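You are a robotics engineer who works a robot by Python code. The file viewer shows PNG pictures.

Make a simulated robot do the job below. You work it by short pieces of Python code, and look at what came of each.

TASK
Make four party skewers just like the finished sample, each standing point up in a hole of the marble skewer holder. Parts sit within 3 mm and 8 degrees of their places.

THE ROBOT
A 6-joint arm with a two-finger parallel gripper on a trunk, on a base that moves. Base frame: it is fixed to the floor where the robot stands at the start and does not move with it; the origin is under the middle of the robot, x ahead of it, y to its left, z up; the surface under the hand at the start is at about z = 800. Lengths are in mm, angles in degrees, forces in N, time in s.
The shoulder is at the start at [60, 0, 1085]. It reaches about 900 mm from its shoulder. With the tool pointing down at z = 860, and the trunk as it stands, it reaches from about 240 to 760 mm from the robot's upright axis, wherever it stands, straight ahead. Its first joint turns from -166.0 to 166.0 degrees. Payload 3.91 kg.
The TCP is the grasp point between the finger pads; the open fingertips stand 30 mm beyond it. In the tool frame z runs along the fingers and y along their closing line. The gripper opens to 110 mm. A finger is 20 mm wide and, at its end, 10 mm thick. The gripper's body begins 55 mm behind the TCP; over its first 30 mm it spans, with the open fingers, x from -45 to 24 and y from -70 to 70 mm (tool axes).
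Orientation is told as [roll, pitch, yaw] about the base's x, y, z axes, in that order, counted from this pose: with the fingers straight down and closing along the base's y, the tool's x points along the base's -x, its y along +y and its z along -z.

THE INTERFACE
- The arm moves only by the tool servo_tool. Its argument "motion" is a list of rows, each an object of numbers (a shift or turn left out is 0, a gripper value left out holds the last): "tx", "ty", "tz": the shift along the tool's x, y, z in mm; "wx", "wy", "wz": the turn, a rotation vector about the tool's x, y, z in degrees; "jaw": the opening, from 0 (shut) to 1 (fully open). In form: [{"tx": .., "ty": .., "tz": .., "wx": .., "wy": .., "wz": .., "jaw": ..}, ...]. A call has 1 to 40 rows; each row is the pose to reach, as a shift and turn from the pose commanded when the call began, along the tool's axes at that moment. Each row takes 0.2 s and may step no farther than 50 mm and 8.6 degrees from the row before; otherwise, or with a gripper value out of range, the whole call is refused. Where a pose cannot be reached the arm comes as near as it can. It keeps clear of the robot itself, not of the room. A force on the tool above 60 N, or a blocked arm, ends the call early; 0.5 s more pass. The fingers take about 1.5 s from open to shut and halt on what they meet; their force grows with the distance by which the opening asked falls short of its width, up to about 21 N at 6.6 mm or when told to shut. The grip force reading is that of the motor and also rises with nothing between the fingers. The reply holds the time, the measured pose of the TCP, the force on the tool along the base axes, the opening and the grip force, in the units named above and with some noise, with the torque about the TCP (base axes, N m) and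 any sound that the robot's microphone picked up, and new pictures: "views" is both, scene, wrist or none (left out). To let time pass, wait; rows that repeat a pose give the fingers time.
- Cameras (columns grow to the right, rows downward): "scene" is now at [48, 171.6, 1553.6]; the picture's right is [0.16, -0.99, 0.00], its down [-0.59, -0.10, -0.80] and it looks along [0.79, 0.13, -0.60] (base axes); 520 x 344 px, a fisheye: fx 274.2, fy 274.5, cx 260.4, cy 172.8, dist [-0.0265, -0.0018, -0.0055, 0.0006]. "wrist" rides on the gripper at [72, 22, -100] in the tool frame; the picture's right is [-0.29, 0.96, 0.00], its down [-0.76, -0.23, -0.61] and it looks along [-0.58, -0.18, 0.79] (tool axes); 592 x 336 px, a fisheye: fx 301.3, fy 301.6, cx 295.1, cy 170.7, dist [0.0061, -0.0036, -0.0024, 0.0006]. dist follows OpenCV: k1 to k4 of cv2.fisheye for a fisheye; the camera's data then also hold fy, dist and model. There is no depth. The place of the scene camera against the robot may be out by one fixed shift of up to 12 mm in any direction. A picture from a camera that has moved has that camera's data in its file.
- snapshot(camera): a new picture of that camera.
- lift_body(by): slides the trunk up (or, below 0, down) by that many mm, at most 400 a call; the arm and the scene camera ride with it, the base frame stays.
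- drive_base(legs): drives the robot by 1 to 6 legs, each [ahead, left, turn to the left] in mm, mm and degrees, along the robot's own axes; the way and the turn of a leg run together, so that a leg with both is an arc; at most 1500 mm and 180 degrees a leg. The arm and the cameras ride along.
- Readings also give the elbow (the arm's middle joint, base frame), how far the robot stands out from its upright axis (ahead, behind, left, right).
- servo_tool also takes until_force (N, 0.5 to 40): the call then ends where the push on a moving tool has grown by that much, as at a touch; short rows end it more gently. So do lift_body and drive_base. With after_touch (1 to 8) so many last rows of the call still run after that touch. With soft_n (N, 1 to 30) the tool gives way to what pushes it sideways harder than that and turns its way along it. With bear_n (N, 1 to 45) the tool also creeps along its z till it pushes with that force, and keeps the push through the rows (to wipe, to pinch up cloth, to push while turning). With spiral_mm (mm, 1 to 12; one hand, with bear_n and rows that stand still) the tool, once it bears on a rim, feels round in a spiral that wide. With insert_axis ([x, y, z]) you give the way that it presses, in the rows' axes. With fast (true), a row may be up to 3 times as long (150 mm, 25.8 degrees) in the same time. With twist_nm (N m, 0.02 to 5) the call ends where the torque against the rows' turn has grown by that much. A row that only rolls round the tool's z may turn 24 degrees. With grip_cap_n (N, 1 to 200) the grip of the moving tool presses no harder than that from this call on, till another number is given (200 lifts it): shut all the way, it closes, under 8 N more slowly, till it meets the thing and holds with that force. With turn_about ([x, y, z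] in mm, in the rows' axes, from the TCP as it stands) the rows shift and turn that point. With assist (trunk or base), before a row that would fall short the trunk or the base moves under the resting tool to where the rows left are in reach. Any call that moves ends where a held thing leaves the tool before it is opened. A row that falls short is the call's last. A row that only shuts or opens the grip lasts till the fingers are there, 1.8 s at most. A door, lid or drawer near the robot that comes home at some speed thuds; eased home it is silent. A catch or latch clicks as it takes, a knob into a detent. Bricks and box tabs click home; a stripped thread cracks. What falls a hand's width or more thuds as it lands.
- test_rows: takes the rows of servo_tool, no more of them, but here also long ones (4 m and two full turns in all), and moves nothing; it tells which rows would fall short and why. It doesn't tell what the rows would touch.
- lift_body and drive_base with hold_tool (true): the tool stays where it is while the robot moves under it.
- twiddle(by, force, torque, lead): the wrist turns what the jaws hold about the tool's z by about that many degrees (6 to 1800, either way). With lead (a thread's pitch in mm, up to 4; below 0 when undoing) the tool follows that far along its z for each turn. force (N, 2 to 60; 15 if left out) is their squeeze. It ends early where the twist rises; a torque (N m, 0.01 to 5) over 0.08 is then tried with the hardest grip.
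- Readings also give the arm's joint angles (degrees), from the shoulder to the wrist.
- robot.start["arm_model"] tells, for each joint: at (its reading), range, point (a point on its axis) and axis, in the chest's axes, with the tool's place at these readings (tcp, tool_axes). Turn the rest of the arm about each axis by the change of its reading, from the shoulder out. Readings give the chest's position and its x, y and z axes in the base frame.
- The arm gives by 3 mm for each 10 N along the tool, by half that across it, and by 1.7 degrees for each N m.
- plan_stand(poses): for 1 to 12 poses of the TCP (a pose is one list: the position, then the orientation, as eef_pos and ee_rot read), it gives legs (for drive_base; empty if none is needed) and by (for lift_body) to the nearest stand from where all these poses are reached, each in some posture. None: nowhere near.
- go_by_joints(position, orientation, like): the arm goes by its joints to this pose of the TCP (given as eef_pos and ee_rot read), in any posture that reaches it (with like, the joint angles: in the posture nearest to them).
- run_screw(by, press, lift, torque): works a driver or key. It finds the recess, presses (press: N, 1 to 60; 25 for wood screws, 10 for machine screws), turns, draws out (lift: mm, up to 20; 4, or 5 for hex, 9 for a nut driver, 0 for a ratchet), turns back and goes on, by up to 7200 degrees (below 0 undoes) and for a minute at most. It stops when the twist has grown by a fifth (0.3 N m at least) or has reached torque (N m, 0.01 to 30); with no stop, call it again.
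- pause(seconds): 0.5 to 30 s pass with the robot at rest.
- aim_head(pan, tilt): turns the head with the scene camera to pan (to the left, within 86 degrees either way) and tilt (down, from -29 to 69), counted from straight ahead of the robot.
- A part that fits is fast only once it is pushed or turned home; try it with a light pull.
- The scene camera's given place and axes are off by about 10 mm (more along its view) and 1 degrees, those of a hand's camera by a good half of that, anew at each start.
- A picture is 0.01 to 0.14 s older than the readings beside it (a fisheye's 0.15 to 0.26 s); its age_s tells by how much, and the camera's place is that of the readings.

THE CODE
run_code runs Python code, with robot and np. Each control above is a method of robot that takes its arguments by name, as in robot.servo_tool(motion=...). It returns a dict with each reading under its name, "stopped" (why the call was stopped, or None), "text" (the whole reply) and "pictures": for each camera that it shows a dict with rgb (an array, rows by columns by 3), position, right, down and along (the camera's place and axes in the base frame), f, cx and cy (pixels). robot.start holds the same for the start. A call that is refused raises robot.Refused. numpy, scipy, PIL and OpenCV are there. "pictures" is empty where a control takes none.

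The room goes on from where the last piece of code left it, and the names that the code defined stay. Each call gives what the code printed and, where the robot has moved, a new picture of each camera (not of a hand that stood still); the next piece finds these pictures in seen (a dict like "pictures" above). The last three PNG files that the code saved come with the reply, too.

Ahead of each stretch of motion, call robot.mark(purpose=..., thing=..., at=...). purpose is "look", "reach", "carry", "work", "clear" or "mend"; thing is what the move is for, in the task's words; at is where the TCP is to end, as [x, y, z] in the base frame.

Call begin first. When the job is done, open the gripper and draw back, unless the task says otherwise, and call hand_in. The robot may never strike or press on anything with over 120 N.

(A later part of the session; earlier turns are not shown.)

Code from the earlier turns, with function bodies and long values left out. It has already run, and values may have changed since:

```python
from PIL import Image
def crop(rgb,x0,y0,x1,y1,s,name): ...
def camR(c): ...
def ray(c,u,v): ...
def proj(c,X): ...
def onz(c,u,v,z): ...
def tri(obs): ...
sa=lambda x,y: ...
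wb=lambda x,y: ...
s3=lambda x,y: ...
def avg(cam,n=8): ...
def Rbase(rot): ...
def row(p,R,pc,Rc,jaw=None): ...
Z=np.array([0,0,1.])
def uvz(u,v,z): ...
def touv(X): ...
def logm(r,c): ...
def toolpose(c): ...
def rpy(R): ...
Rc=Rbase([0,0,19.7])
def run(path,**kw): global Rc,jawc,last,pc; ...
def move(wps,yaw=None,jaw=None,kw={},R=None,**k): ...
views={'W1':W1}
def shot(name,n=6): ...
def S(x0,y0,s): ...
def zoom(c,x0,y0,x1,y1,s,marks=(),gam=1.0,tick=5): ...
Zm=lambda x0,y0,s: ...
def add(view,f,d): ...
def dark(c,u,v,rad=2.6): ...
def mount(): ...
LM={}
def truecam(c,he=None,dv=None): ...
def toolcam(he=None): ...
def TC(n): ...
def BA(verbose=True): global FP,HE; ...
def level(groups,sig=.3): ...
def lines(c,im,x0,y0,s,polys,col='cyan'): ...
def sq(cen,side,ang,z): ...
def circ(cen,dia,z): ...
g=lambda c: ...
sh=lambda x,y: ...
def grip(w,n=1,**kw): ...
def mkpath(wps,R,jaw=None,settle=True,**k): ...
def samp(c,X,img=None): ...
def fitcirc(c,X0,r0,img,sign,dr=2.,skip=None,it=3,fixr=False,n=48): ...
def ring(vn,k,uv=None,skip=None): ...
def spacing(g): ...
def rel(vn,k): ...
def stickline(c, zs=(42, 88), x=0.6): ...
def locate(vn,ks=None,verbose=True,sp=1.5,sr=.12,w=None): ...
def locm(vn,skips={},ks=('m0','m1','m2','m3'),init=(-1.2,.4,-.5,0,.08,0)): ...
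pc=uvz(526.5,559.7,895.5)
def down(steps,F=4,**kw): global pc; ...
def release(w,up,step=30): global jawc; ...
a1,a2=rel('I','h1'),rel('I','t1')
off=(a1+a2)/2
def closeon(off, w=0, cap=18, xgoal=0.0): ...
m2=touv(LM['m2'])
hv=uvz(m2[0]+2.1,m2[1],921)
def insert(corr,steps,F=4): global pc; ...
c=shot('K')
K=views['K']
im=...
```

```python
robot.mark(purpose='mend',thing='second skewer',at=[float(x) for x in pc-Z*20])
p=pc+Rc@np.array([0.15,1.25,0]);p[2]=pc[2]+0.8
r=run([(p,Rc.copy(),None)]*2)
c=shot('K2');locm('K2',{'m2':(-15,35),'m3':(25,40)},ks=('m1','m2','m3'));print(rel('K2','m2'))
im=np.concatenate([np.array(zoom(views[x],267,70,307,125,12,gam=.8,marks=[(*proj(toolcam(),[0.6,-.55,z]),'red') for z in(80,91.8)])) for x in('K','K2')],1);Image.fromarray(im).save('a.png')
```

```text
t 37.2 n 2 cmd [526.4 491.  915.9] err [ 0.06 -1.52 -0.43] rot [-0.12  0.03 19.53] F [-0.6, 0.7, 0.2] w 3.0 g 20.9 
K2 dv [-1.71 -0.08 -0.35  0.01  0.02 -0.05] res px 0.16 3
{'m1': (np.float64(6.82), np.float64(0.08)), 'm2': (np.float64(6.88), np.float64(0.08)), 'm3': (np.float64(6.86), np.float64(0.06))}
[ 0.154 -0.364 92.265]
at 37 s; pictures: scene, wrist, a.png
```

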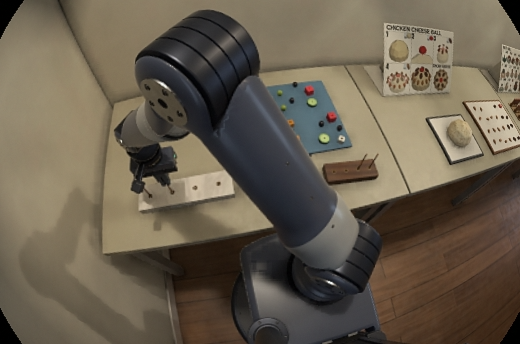

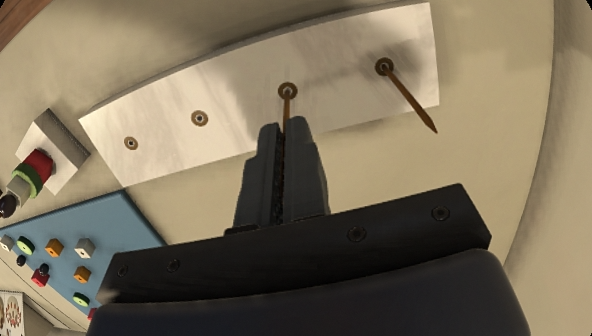

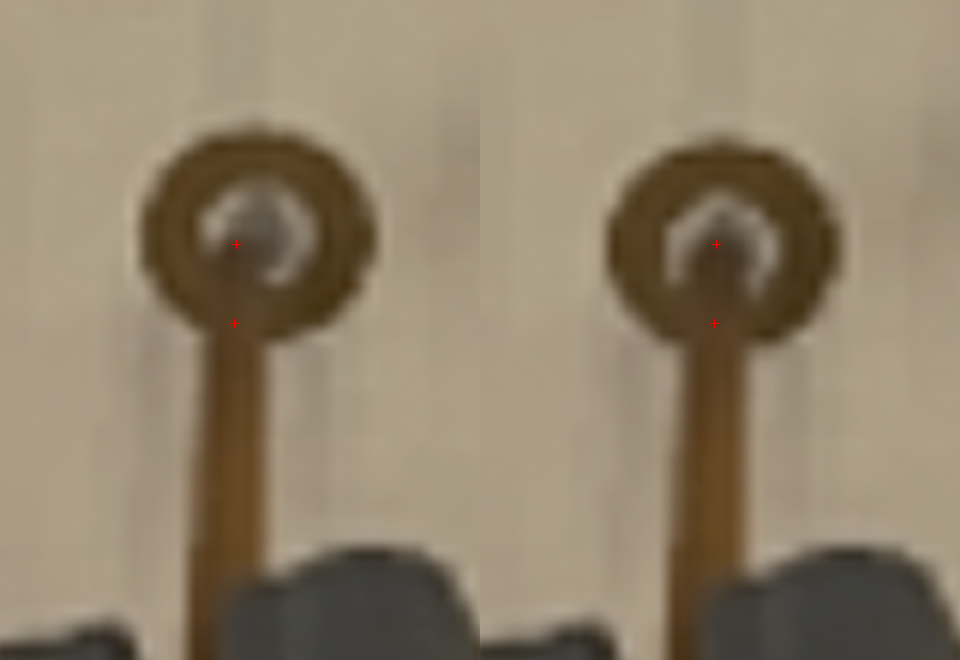

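```python
robot.mark(purpose='carry',thing='second skewer',at=[float(x) for x in pc-Z*21])
r=insert([-0.35,0.2],[.5,1,1.2,1.5,3,4,4,2,1.5,1.5,1.5,1.5,1.5,1.5])
c=shot('K3');locm('K3',{'m2':(-15,35),'m3':(25,40)},ks=('m1','m2','m3'));print(rel('K3','m2'))
zoom(c,257,65,317,130,12,gam=.8).save('a.png')
```

```text
STOPPED stopped in row 14: the force on the tool changed by as much as was asked; the commanded pose now lies on the row's line, as far along as the tool got
t 40.5 n 14 cmd [526.6 489.9 892.3] err [0. 0. 0.] rot [-0.1   0.24 19.51] F [-0.2, -0.3, -0.1] w 3.1 g 21.3 
z 892.4
K3 dv [-1.23  0.3   0.22 -0.01  0.   -0.01] res px 0.11 3
{'m1': (np.float64(6.8), np.float64(0.06)), 'm2': (np.float64(6.89), np.float64(0.08)), 'm3': (np.float64(6.92), np.float64(0.06))}
[ 0.702 -1.032 69.669]
at 40 s; pictures: scene, wrist, a.png
```

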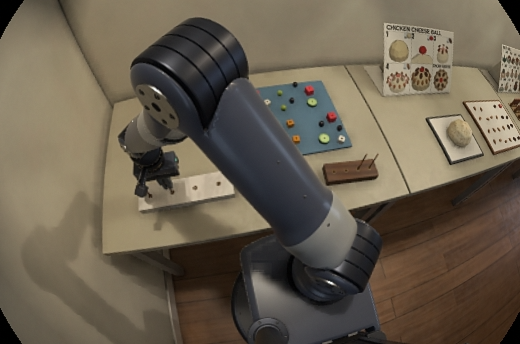

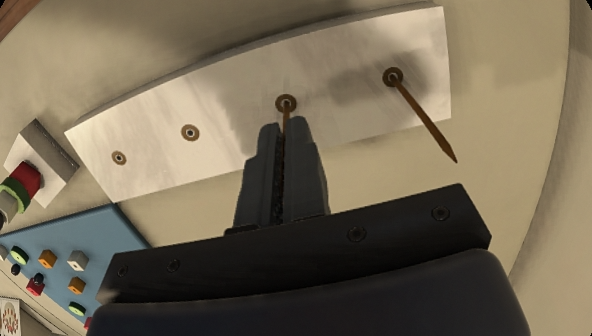

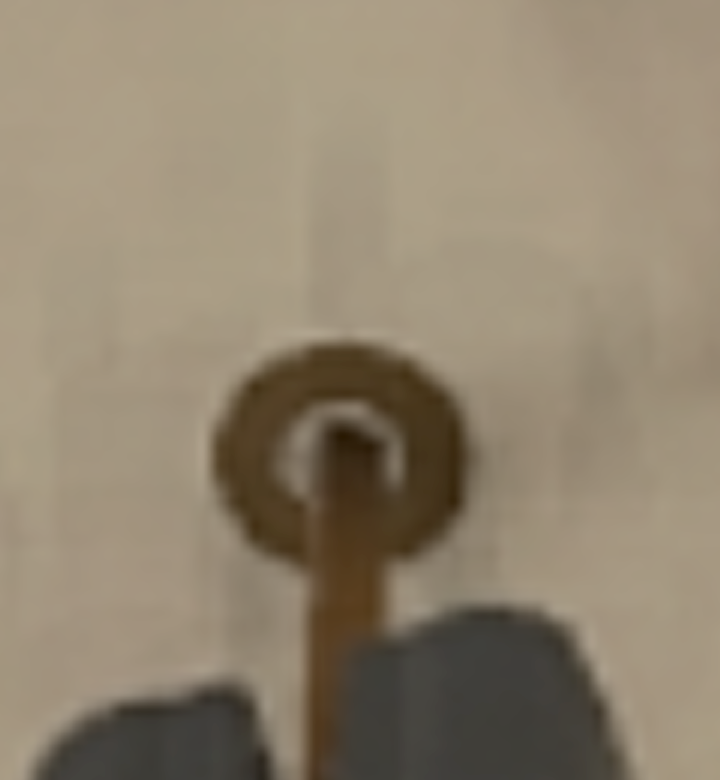

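```python
robot.mark(purpose='clear',thing='second skewer',at=[float(x) for x in pc+Z*68])
r=run(release(19,68))
c=shot('L');zoom(c,130,20,470,200,4).save('a.png')
h=touv(LM['h2']);tgt=uvz(h[0]+.5,h[1]+1.7,893)
robot.mark(purpose='reach',thing='third skewer',at=[float(x) for x in tgt])
r=move([uvz(540,240,972),tgt+Z*75,tgt],rad=22,step=44)
c=shot('M');cc=TC('M')
zoom(c,170,20,470,240,4.5,marks=[proj(cc,LM[k]) for k in LM]+[(*proj(toolcam(),[0.6,-.55,z]),'red') for z in(-20,0,30,69)],gam=.7).save('b.png')
```

```text
t 42.0 n 5 cmd [526.7 491.2 960.4] err [-1.04 -0.05  0.15] rot [-0.23  0.17 19.52] F [0.2, 0.3, 0.5] w 18.8 g 0.1 
t 47.2 n 21 cmd [489.1 -70.8 893. ] err [-0.66 -1.38  0.89] rot [-0.08  0.11 19.4 ] F [0.1, 0.1, 0.5] w 18.8 g 0.0
at 47 s; pictures: scene, wrist, a.png, b.png
```

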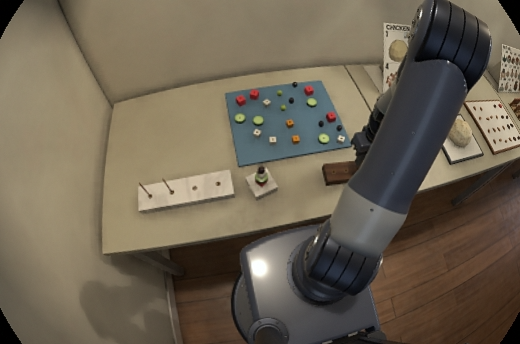

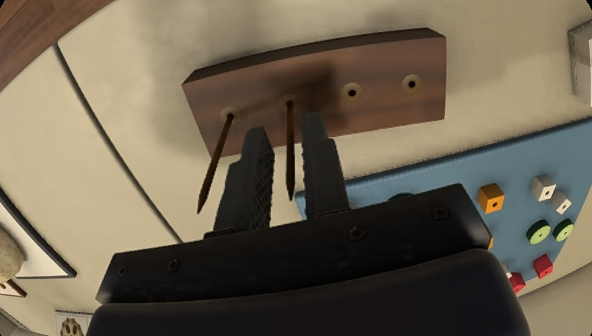

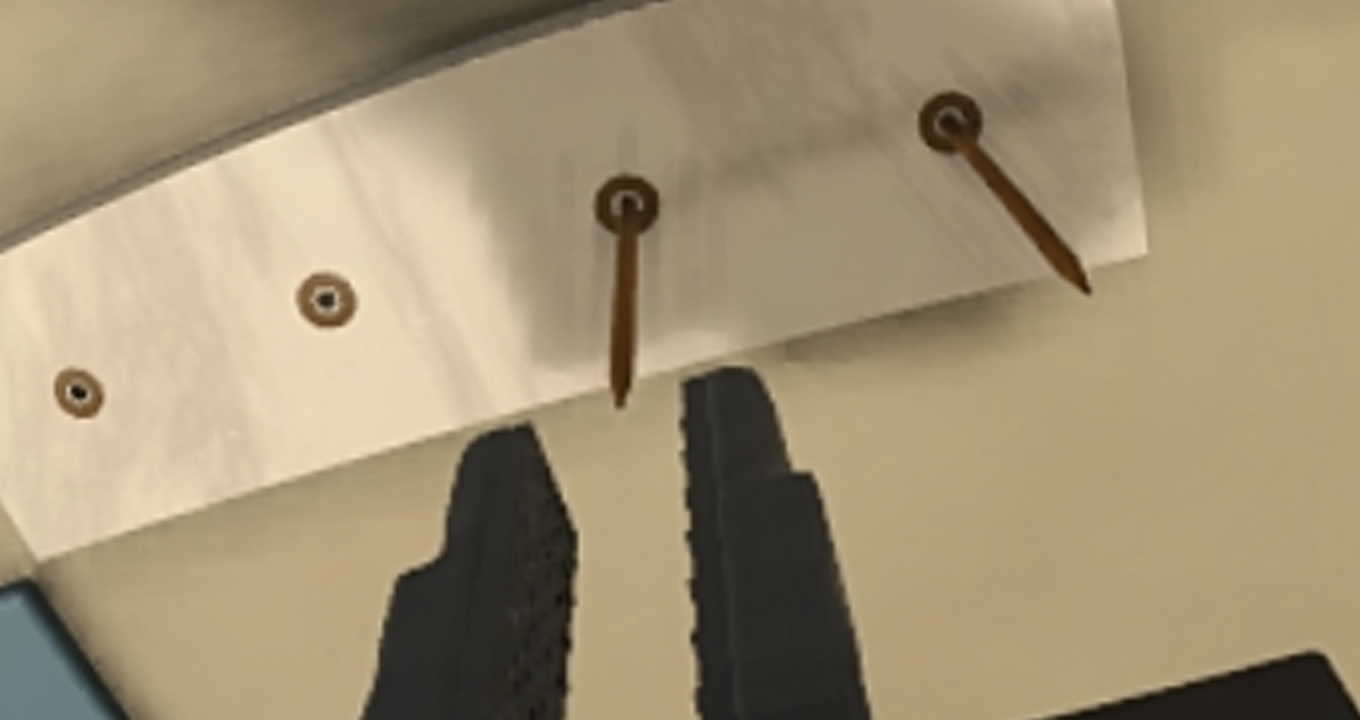

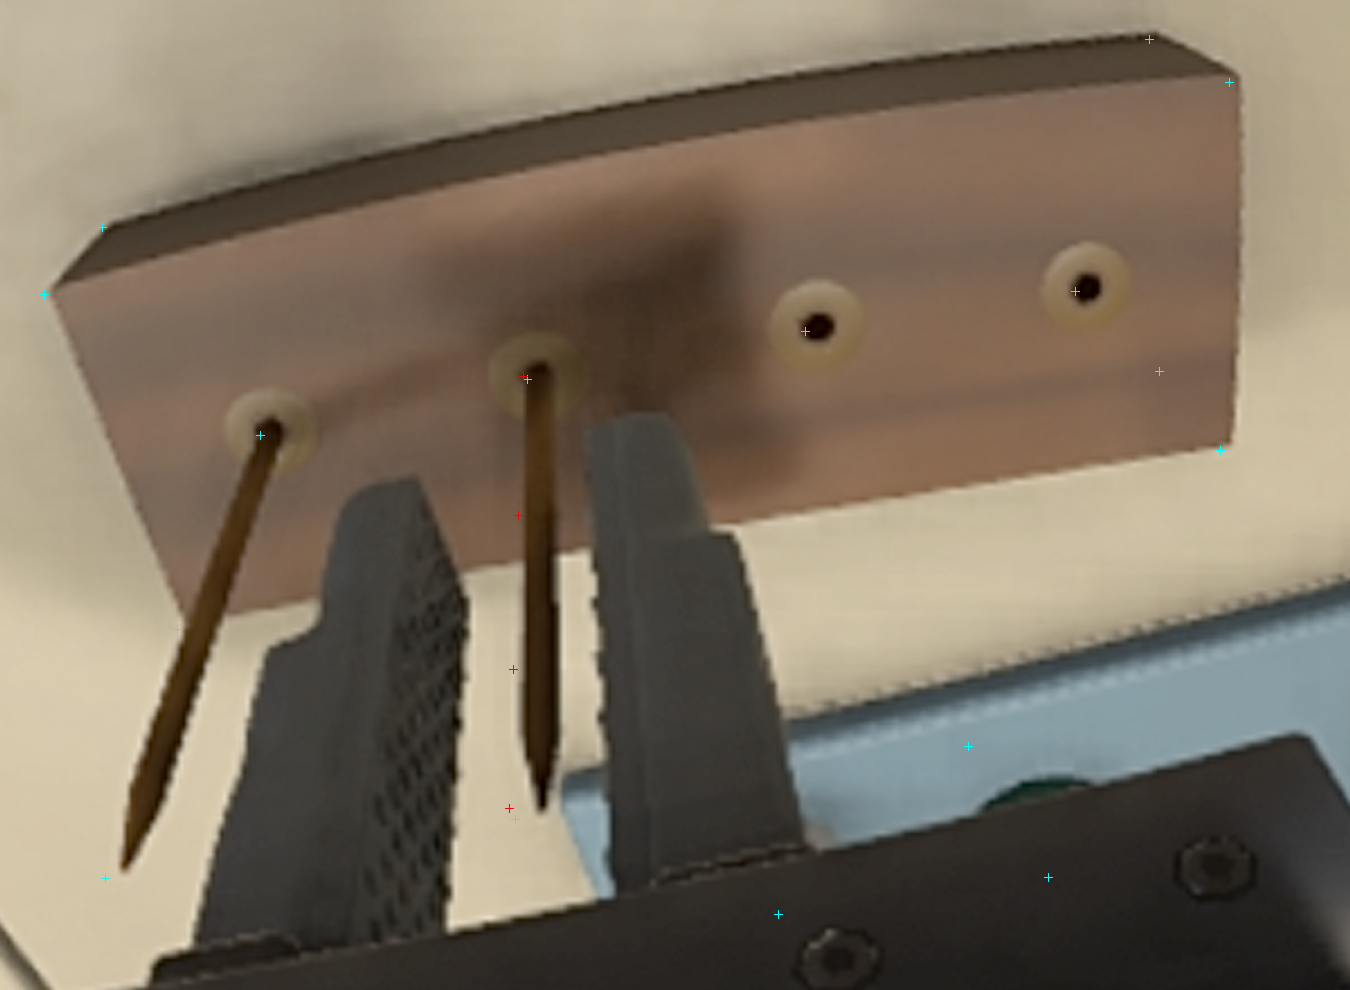

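```python
add('L',Zm(130,20,4),dict(T2=(619,411),T3=(1091,296),mFL=(1148,254),mFR=(42,560)))
locm('L',{'m2':(-15,35),'m3':(25,40)})
add('M',Zm(170,20,4.5),dict(h0=(1086,287),h1=(818,326),h2=(538,375),h3=(271,431),t2=(542,816),t3=(123,875),bNL=(1240,76),bNR=(50,290),bFL=(1232,444)))
locate('M',sr=.2);a1,a2=rel('M','h2'),rel('M','t2');print(a1,a2)
def closeon(off,w=0,cap=18,goal=(0.5,-.55)):
    p=pc+Rc@np.array([off[0]-goal[0],off[1]-goal[1],0]);p[2]=pc[2]
    return run([(p,Rc.copy(),None),(p,Rc.copy(),w/110)],grip_cap_n=cap)
r=closeon((a1+a2)/2);c=shot('M2')
zoom(c,170,20,470,240,4.5,gam=.7).save('b.png')
m=touv(LM['m1']);hv=uvz(m[0]+1.9,m[1]+.8,918.5)
robot.mark(purpose='carry',thing='third skewer',at=[float(x) for x in hv-Z*25])
r=move([pc+Z*67,uvz(570,130,965),uvz(570,310,960),hv+Z*32,hv],rad=22,step=42)
c=shot('N');locm('N',{'m1':(-15,35),'m2':(25,40),'m3':(45,40)});print(rel('N','m1'));print(stickline(c,(56,82)).round(2).T)
zoom(c,257,65,317,130,14,marks=[(*proj(toolcam(),[0.6,-.55,z]),'red') for z in(80,92,95)]).save('a.png')
```

```text
L dv [-0.98  0.01  0.53  0.05  0.03 -0.04] res px 0.14 4
{'m0': (np.float64(6.82), np.float64(0.08)), 'm1': (np.float64(6.77), np.float64(0.08)), 'm2': (np.float64(6.78), np.float64(0.07)), 'm3': (np.float64(6.85), np.float64(0.08))}
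M dv [ 1.23 -2.07 -0.62  0.4   0.07 -0.02] res px 0.47 9
[ 0.257  1.653 68.94 ] [ -0.527   1.972 -20.478]
t 48.4 n 2 cmd [489.7 -68.5 893. ] err [-1.2  -0.73  1.31] rot [-0.1  -0.05 19.49] F [-0.1, -0.2, 0.8] w 3.0 g 20.9 
t 53.3 n 20 cmd [526.8 420.  918.5] err [-1.09 -0.08  1.22] rot [-0.16 -0.04 19.5 ] F [0.2, -0.7, -0.1] w 2.9 g 21.0 
N dv [-1.98  0.69 -1.42  0.01  0.02 -0.02] res px 0.07 4
{'m0': (np.float64(6.84), np.float64(0.08)), 'm1': (np.float64(6.84), np.float64(0.1)), 'm2': (np.float64(6.89), np.float64(0.07)), 'm3': (np.float64(6.9), np.float64(0.04))}
[-0.769 -1.792 95.405]
[[56.   60.   64.   68.   72.   76.   80.  ]
 [-0.53 -0.56 -0.46 -0.42 -0.45 -0.19  0.01]
 [ 4.    4.04  3.83  3.74  3.76  4.46  8.43]]
at 53 s; pictures: scene, wrist, b.png, a.png
```

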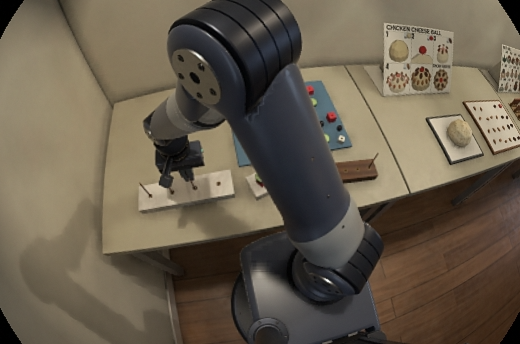

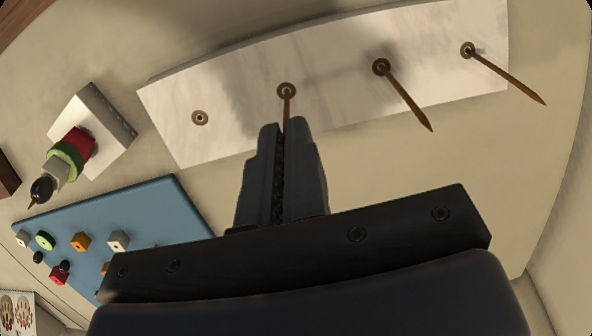

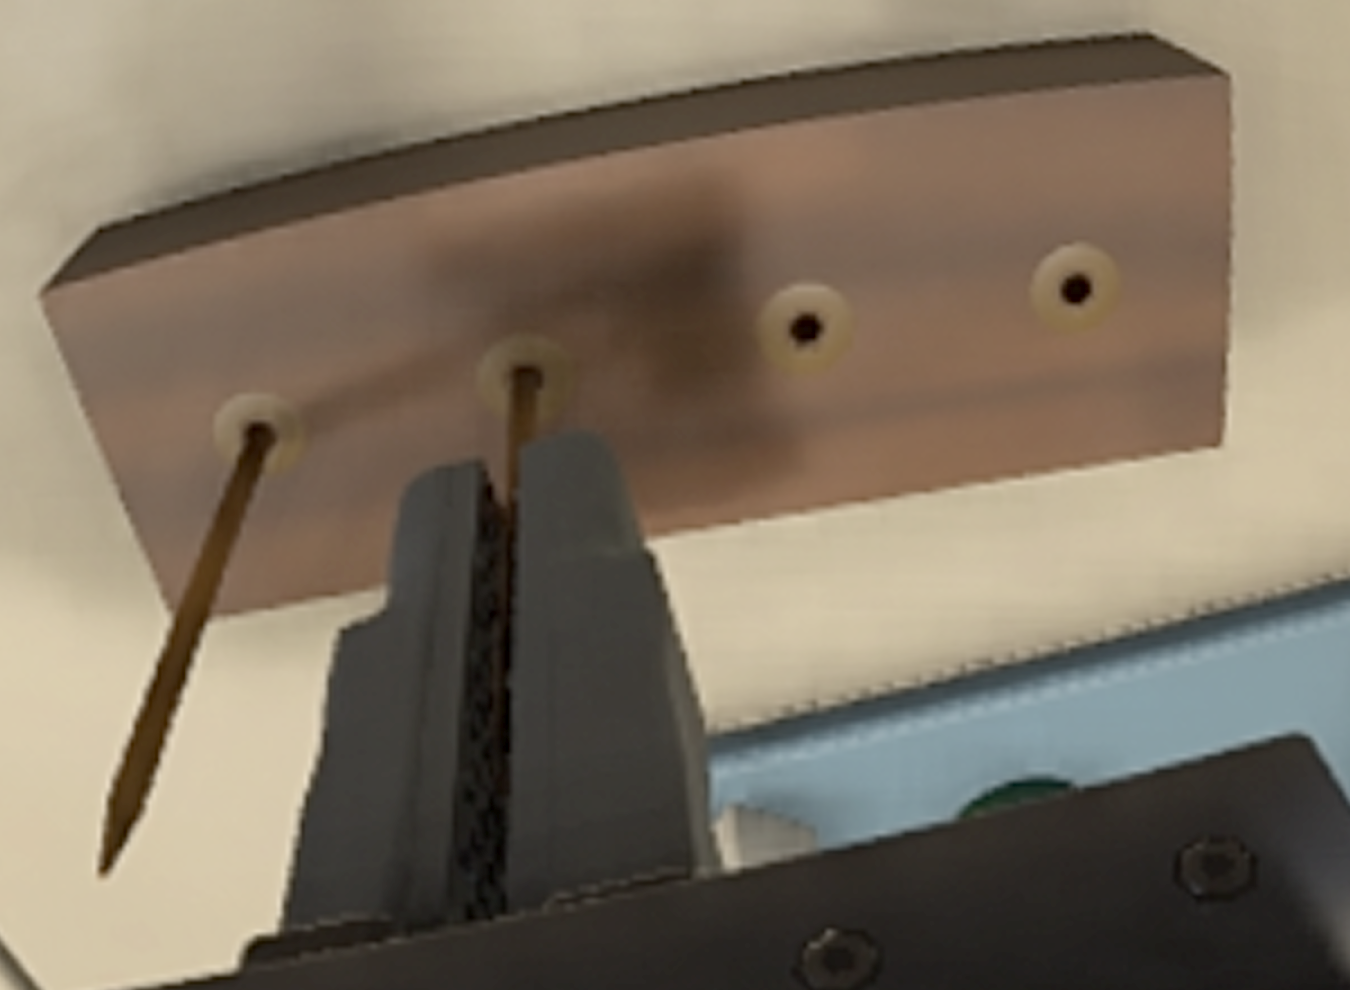

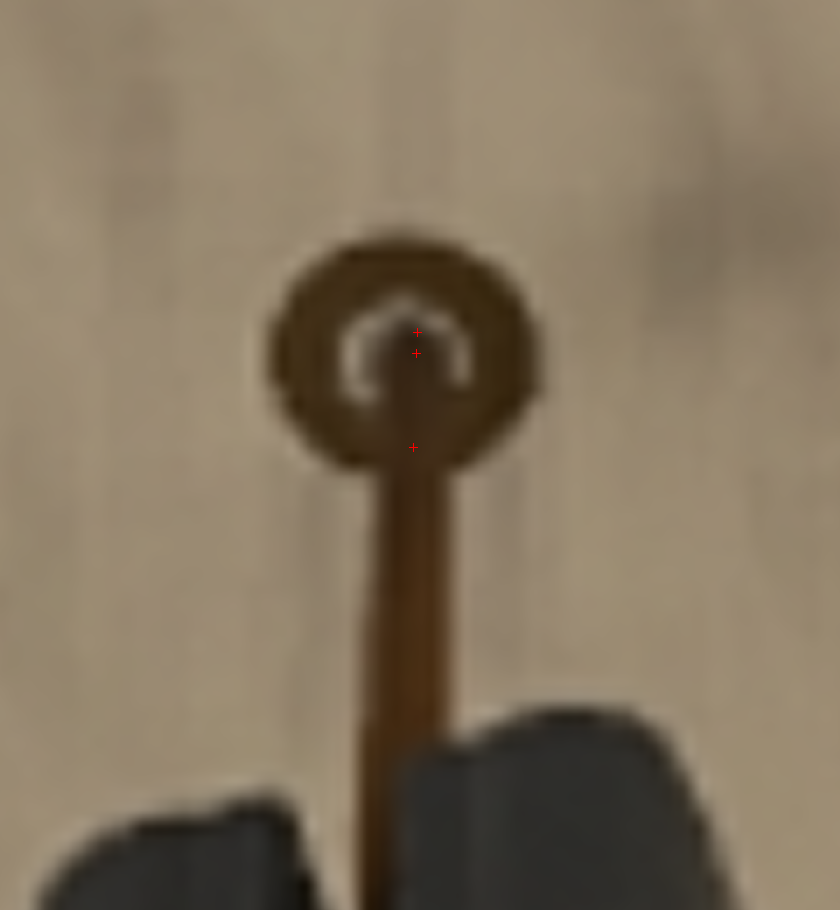

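```python
add('M2',Zm(170,20,4.5),dict(h0=(1075,288),h1=(805,327),h2=(525,378),h3=(259,433),t3=(103,879),bNL=(1230,76),bNR=(39,294),bFL=(1222,445)))
locate('M2',sr=.2);print(rel('M2','h2'))
def trim(dx,dy,dz=0):
    p=pc+Rc@np.array([dx,dy,0]);p[2]=pc[2]+dz
    return run([(p,Rc.copy(),None)]*2)
q=rel('N','m1');trim(q[0]-.6,q[1]+.52,-1.0)
c=shot('N2');locm('N2',{'m1':(-15,35),'m2':(25,40),'m3':(45,40)});q=rel('N2','m1');print(q)
e=q[:2]-[.6,-.52]
if np.hypot(*e)<.7:
    r=insert(e*.8,[.5,1,1.2,1.5,3,4,4,2,1.5,1.5,1.5,1.5,1.5,1.5])
    c=shot('N3');locm('N3',{'m1':(-15,35),'m2':(25,40),'m3':(45,40)});print(rel('N3','m1'))
zoom(c,257,65,317,130,12,gam=.8).save('a.png')
```

```text
M2 dv [ 1.43 -2.75 -0.91  0.09  0.03 -0.25] res px 0.46 8
[ 0.424 -0.261 69.057]
t 53.8 n 2 cmd [528.2 418.8 917.5] err [-1.06  0.79  0.05] rot [-0.22 -0.05 19.42] F [0.1, -0.2, -0.1] w 3.1 g 20.4 
N2 dv [-1.78 -0.74  0.65  0.03  0.03  0.04] res px 0.11 4
{'m0': (np.float64(6.82), np.float64(0.09)), 'm1': (np.float64(6.81), np.float64(0.06)), 'm2': (np.float64(6.92), np.float64(0.07)), 'm3': (np.float64(6.91), np.float64(0.06))}
[ 0.333  0.087 95.291]
STOPPED stopped in row 6: the force on the tool changed by as much as was asked; the commanded pose now lies on the row's line, as far along as the tool got
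t 55.5 n 14 cmd [526.5 420.7 914.3] err [0. 0. 0.] rot [-0.15  0.07 19.61] F [-0.9, 0.0, 0.4] w 3.1 g 21.2 
z 914.7
N3 dv [ 0.21 -1.38 -0.07  0.03  0.01 -0.13] res px 0.08 4
{'m0': (np.float64(6.84), np.float64(0.07)), 'm1': (np.float64(6.9), np.float64(0.05)), 'm2': (np.float64(6.85), np.float64(0.06)), 'm3': (np.float64(6.87), np.float64(0.07))}
[ 1.232  0.063 91.298]
at 55 s; pictures: scene, wrist, a.png
```

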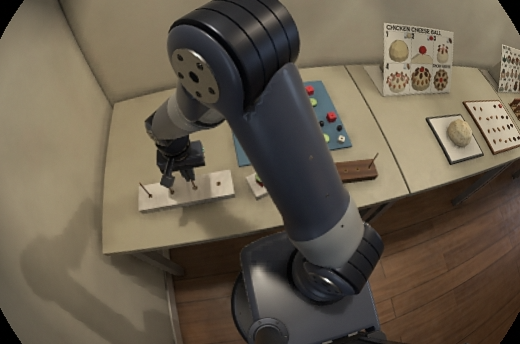

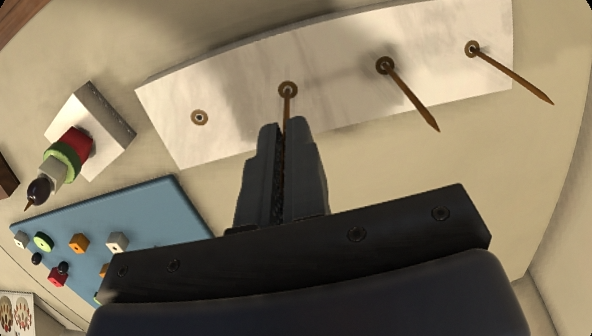

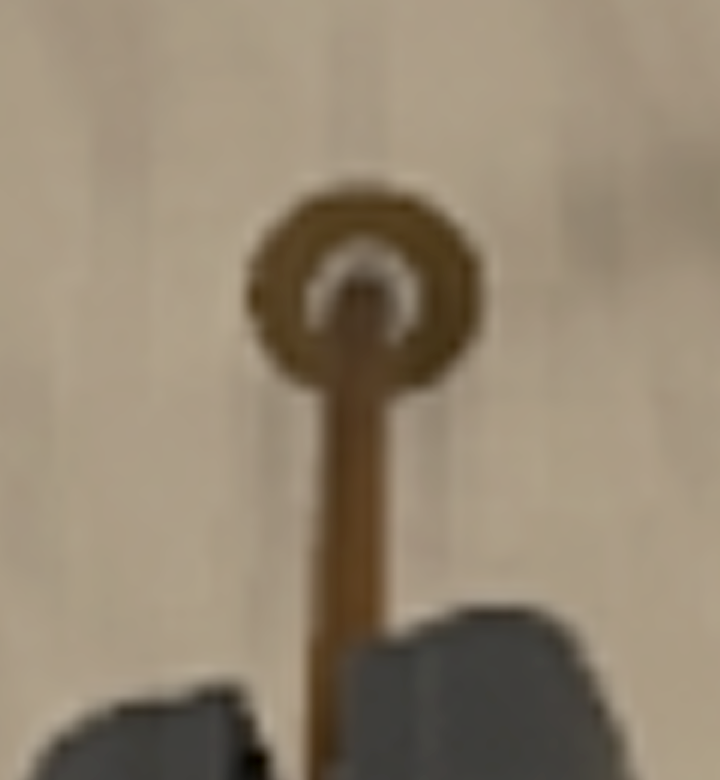

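```python
q=rel('N3','m1');e=q[:2]-[.55,-.52]
trim(e[0],e[1],0.2)
def feel(bear=5,sp=2,n=3):
    global pc
    r=robot.servo_tool(motion=[{'tz':0.}]*n,bear_n=bear,spiral_mm=sp,views='wrist');print(r['text'])
    tp,_=toolpose(r['pictures']['wrist']);est=(tp+np.array(r['eef_pos']))/2
    print('moved',touv(est-pc));pc=np.array([pc[0],pc[1],est[2]]);return r
r=feel()
c=shot('N4');locm('N4',{'m1':(-15,35),'m2':(25,40),'m3':(45,40)});print(rel('N4','m1'))
zoom(c,257,65,317,130,12,gam=.8).save('a.png')
```

```text
t 56.1 n 2 cmd [527.7 419.8 914.9] err [-0.76 -0.18  0.4 ] rot [-0.23 -0.11 19.43] F [0.2, 0.4, -0.5] w 3.1 g 21.2 
time_s: 76.1
eef_pos: [355.8, 571.3, 894.6]
ee_rot: [-0.3, 0.1, 18.1]
ft_force: [-2.6, 1.1, 3.0]
mean force: [-0.26, 0.67, 4.12]
ft_torque: [0.1, 0.23, 0.03]
gripper_width: 3.4
grip_force: 21.4
joint angles: [-40.9, 42.1, 0.0, 97.5, 0.1, 40.6, 42.3]
elbow: [258.8, 400.6, 1376.8]
joints allow a turn about the tool's z of: [130.0, -210.0]
the tool went since the first touch: [1.1, 0.8, -0.6]
trunk travel left (down, up): [-525.0, 65.0]
robot x, y, heading: [94.3, 188.5, 19.8]
stands out: [435.0, 296.0, 333.0, 296.0]
chest position: [96.2, 188.2, 1085.4]
chest axes: [[0.9414, 0.3372, -0.0002], [-0.3372, 0.9414, -0.0012], [-0.0002, 0.0012, 1.0]]
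head pan, tilt: [-12.0, 62.0]
moved [ -0.964  -0.093 -20.937]
N4 dv [-0.62  0.1  -0.09 -0.07 -0.02  0.93] res px 0.14 4
{'m0': (np.float64(6.85), np.float64(0.05)), 'm1': (np.float64(6.89), np.float64(0.07)), 'm2': (np.float64(6.93), np.float64(0.07)), 'm3': (np.float64(6.86), np.float64(0.06))}
[ 1.774 -0.581 70.408]
at 76 s; pictures: scene, wrist, a.png
```

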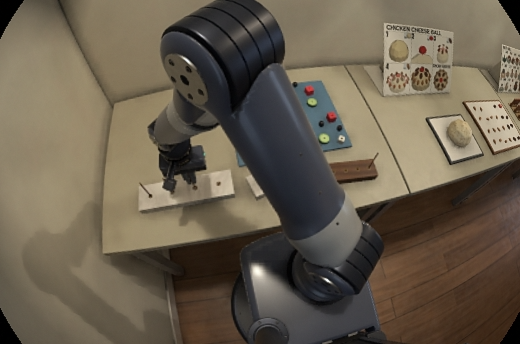

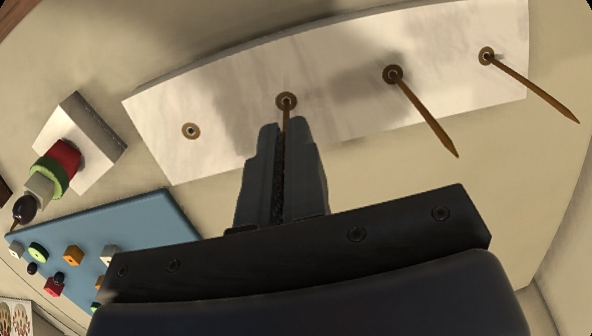

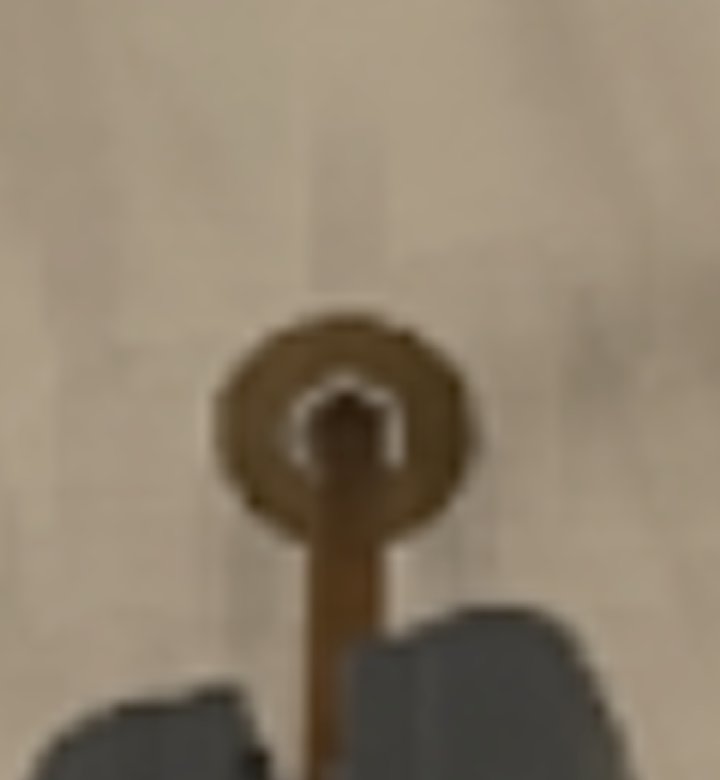

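```python
Rc=Rbase([0,0,18.1])
robot.mark(purpose='clear',thing='third skewer',at=[float(x) for x in pc+Z*68])
r=run(release(19,68));print(r['eef_pos'],r['ee_rot'])
c=shot('O');locm('O',{'m1':(-15,35),'m2':(25,40),'m3':(45,40)});cc=TC('O');print(touv(cc['tp']),rpy(cc['tR']))
zoom(c,0,0,592,300,2.5,marks=[proj(cc,LM[k]) for k in LM]).save('a.png')
```

```text
t 78.0 n 5 cmd [527.7 419.8 962. ] err [-1.71 -1.87 -0.44] rot [-0.07 -0.02 19.25] F [0.4, 0.0, -0.1] w 19.2 g 0.0 
[354.8, 569.1, 961.9] [-0.1, 0.0, 19.2]
O dv [-0.1   0.26 -0.46  0.04  0.02 -0.02] res px 0.11 4
{'m0': (np.float64(6.78), np.float64(0.08)), 'm1': (np.float64(6.78), np.float64(0.11)), 'm2': (np.float64(6.89), np.float64(0.09)), 'm3': (np.float64(6.86), np.float64(0.08))}
[525.986 418.244 961.098] [-0.02  -0.023 19.232]
at 78 s; pictures: scene, wrist, a.png
```

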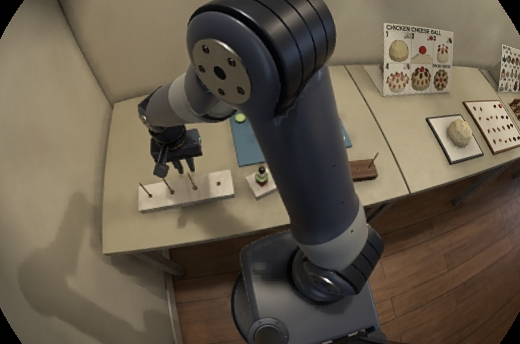

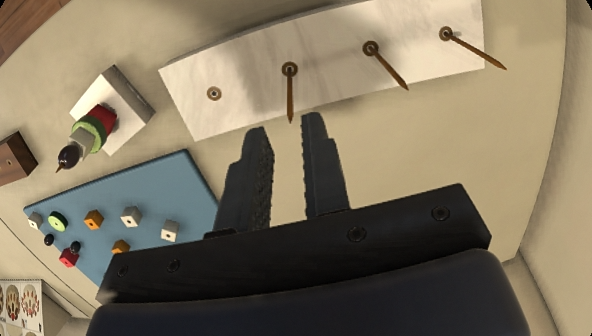

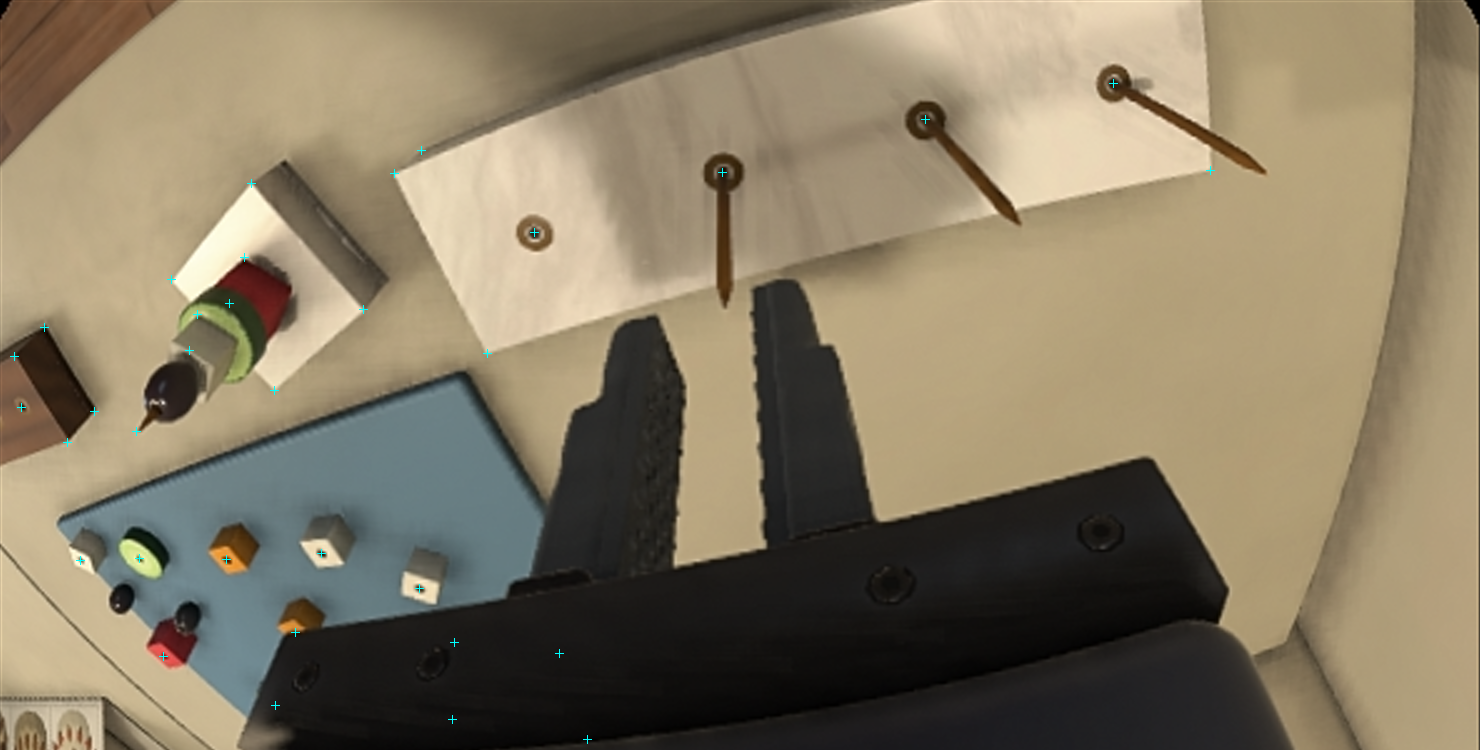

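```python
Rc=Rbase([0,0,19.22]);pc=uvz(528.0,417.9,961.1)
h=touv(LM['h3']);tgt=uvz(h[0]+.8,h[1]+3,893)
robot.mark(purpose='reach',thing='fourth skewer',at=[float(x) for x in tgt])
r=move([uvz(535,200,972),tgt+Z*75,tgt],yaw=0,rad=22,step=44)
c=shot('P');cc=TC('P')
zoom(c,210,10,520,240,4.5,marks=[proj(cc,LM[k]) for k in LM]+[(*proj(toolcam(),[0.6,-.55,z]),'red') for z in(-20,0,30,69)],gam=.7).save('b.png')
zoom(views['O'],260,20,520,140,5.5).save('a.png')
```

```text
t 82.8 n 19 cmd [ 486.  -109.5  893. ] err [-1.11  0.25 -0.81] rot [-0.07 -0.05 19.23] F [-0.1, 0.0, 0.5] w 19.2 g 0.1
at 83 s; pictures: scene, wrist, b.png, a.png
```

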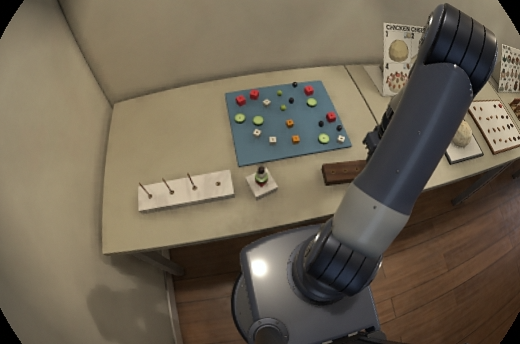

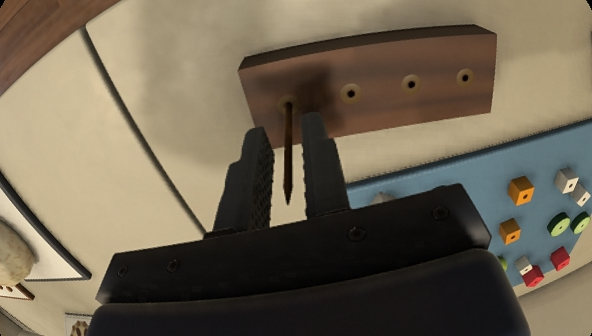

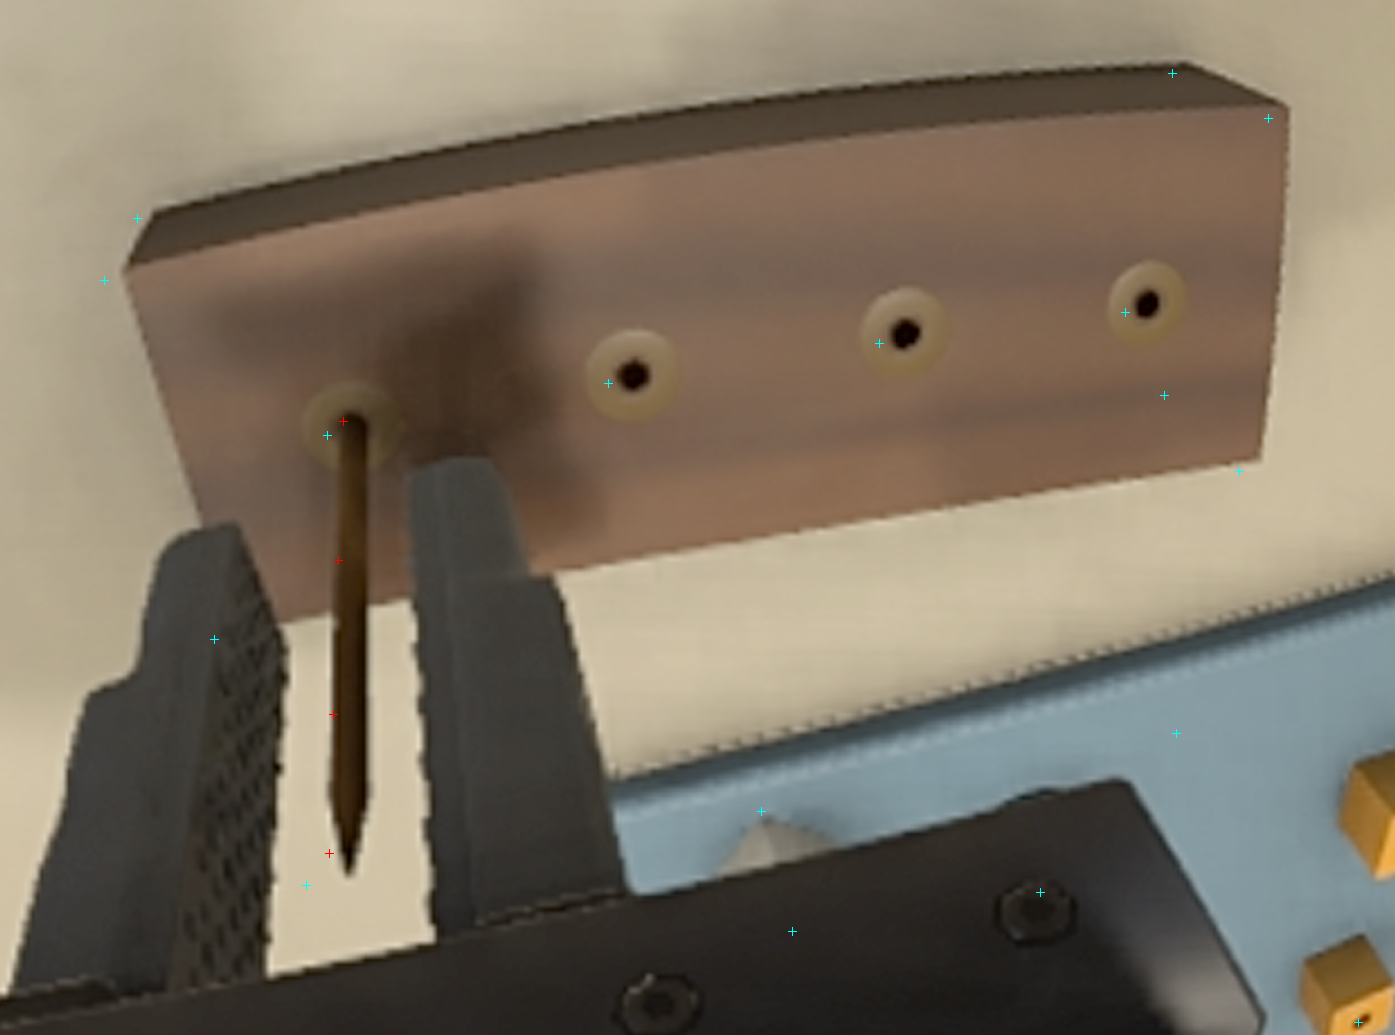

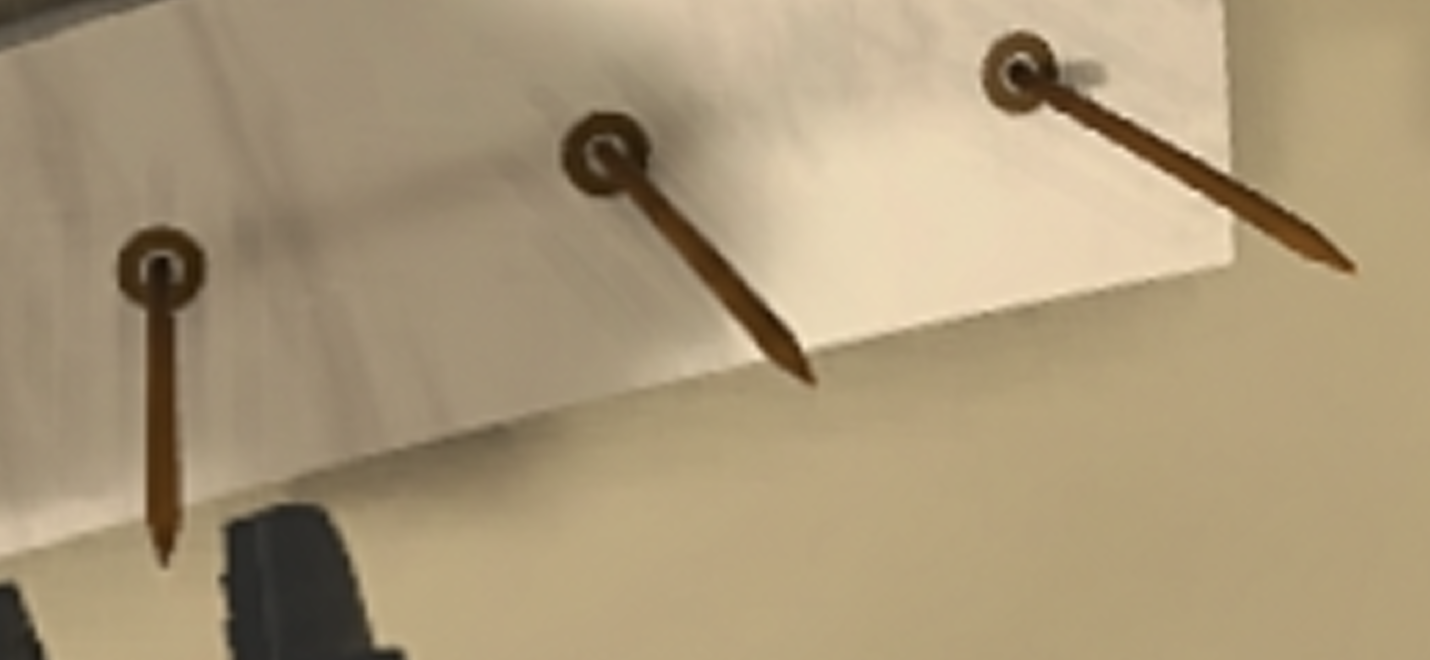

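```python
add('O',Zm(260,20,5.5),dict(T1=(165,570),T2=(817,387),T3=(1359,274),mFL=(1235,263)))
add('P',Zm(210,10,4.5),dict(h0=(1147,303),h1=(905,333),h2=(633,375),h3=(352,426),t3=(348,880),bNL=(1289,107),bNR=(123,272),bFL=(1261,459)))
locate('P',sr=.25,sp=4);a1,a2=rel('P','h3'),rel('P','t3');print(a1,a2)
r=closeon((a1+a2)/2);c=shot('P2')
zoom(c,210,10,520,240,4.5,gam=.7).save('b.png')
m=touv(LM['m0']);hv=uvz(m[0]+2.4,m[1]-.4,917.5)
robot.mark(purpose='carry',thing='fourth skewer',at=[float(x) for x in hv-Z*24])
r=move([pc+Z*67,uvz(570,110,965),uvz(568,280,960),hv+Z*34,hv],rad=22,step=42)
SK0={'m0':(-15,35),'m1':(25,40),'m2':(45,40),'m3':(60,40)}
c=shot('Q');locm('Q',SK0,ks=('m0','m1','m2'));print(rel('Q','m0'));print(stickline(c,(56,78)).round(2).T)
zoom(c,257,65,317,130,14,marks=[(*proj(toolcam(),[0.6,-.55,z]),'red') for z in(80,92,95)]).save('a.png')
```

```text
P dv [ 1.87 -3.48 -1.09  0.22  0.03 -0.36] res px 0.43 8
[ 0.409  0.485 66.777] [ -0.321   0.853 -22.876]
t 83.9 n 2 cmd [ 486.5 -108.3  893. ] err [-0.22  0.78  0.01] rot [ 0.01 -0.01 19.23] F [-1.1, 0.2, 1.5] w 2.9 g 20.7 
t 88.7 n 19 cmd [527.6 348.9 917.5] err [ 0.67  2.43 -0.7 ] rot [ 0.02  0.08 19.22] F [-0.3, 0.5, 1.1] w 2.9 g 21.4 
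Q dv [-0.4  -0.09 -1.46 -0.02 -0.    0.07] res px 0.11 3
{'m0': (np.float64(6.83), np.float64(0.06)), 'm1': (np.float64(6.86), np.float64(0.1)), 'm2': (np.float64(6.84), np.float64(0.05))}
[ 2.532 -2.088 92.471]
[[56.   60.   64.   68.   72.   76.  ]
 [-0.76 -0.82 -0.87 -0.9  -0.95 -1.02]
 [ 3.94  3.99  4.08  4.2   4.31  4.36]]
at 89 s; pictures: scene, wrist, b.png, a.png
```

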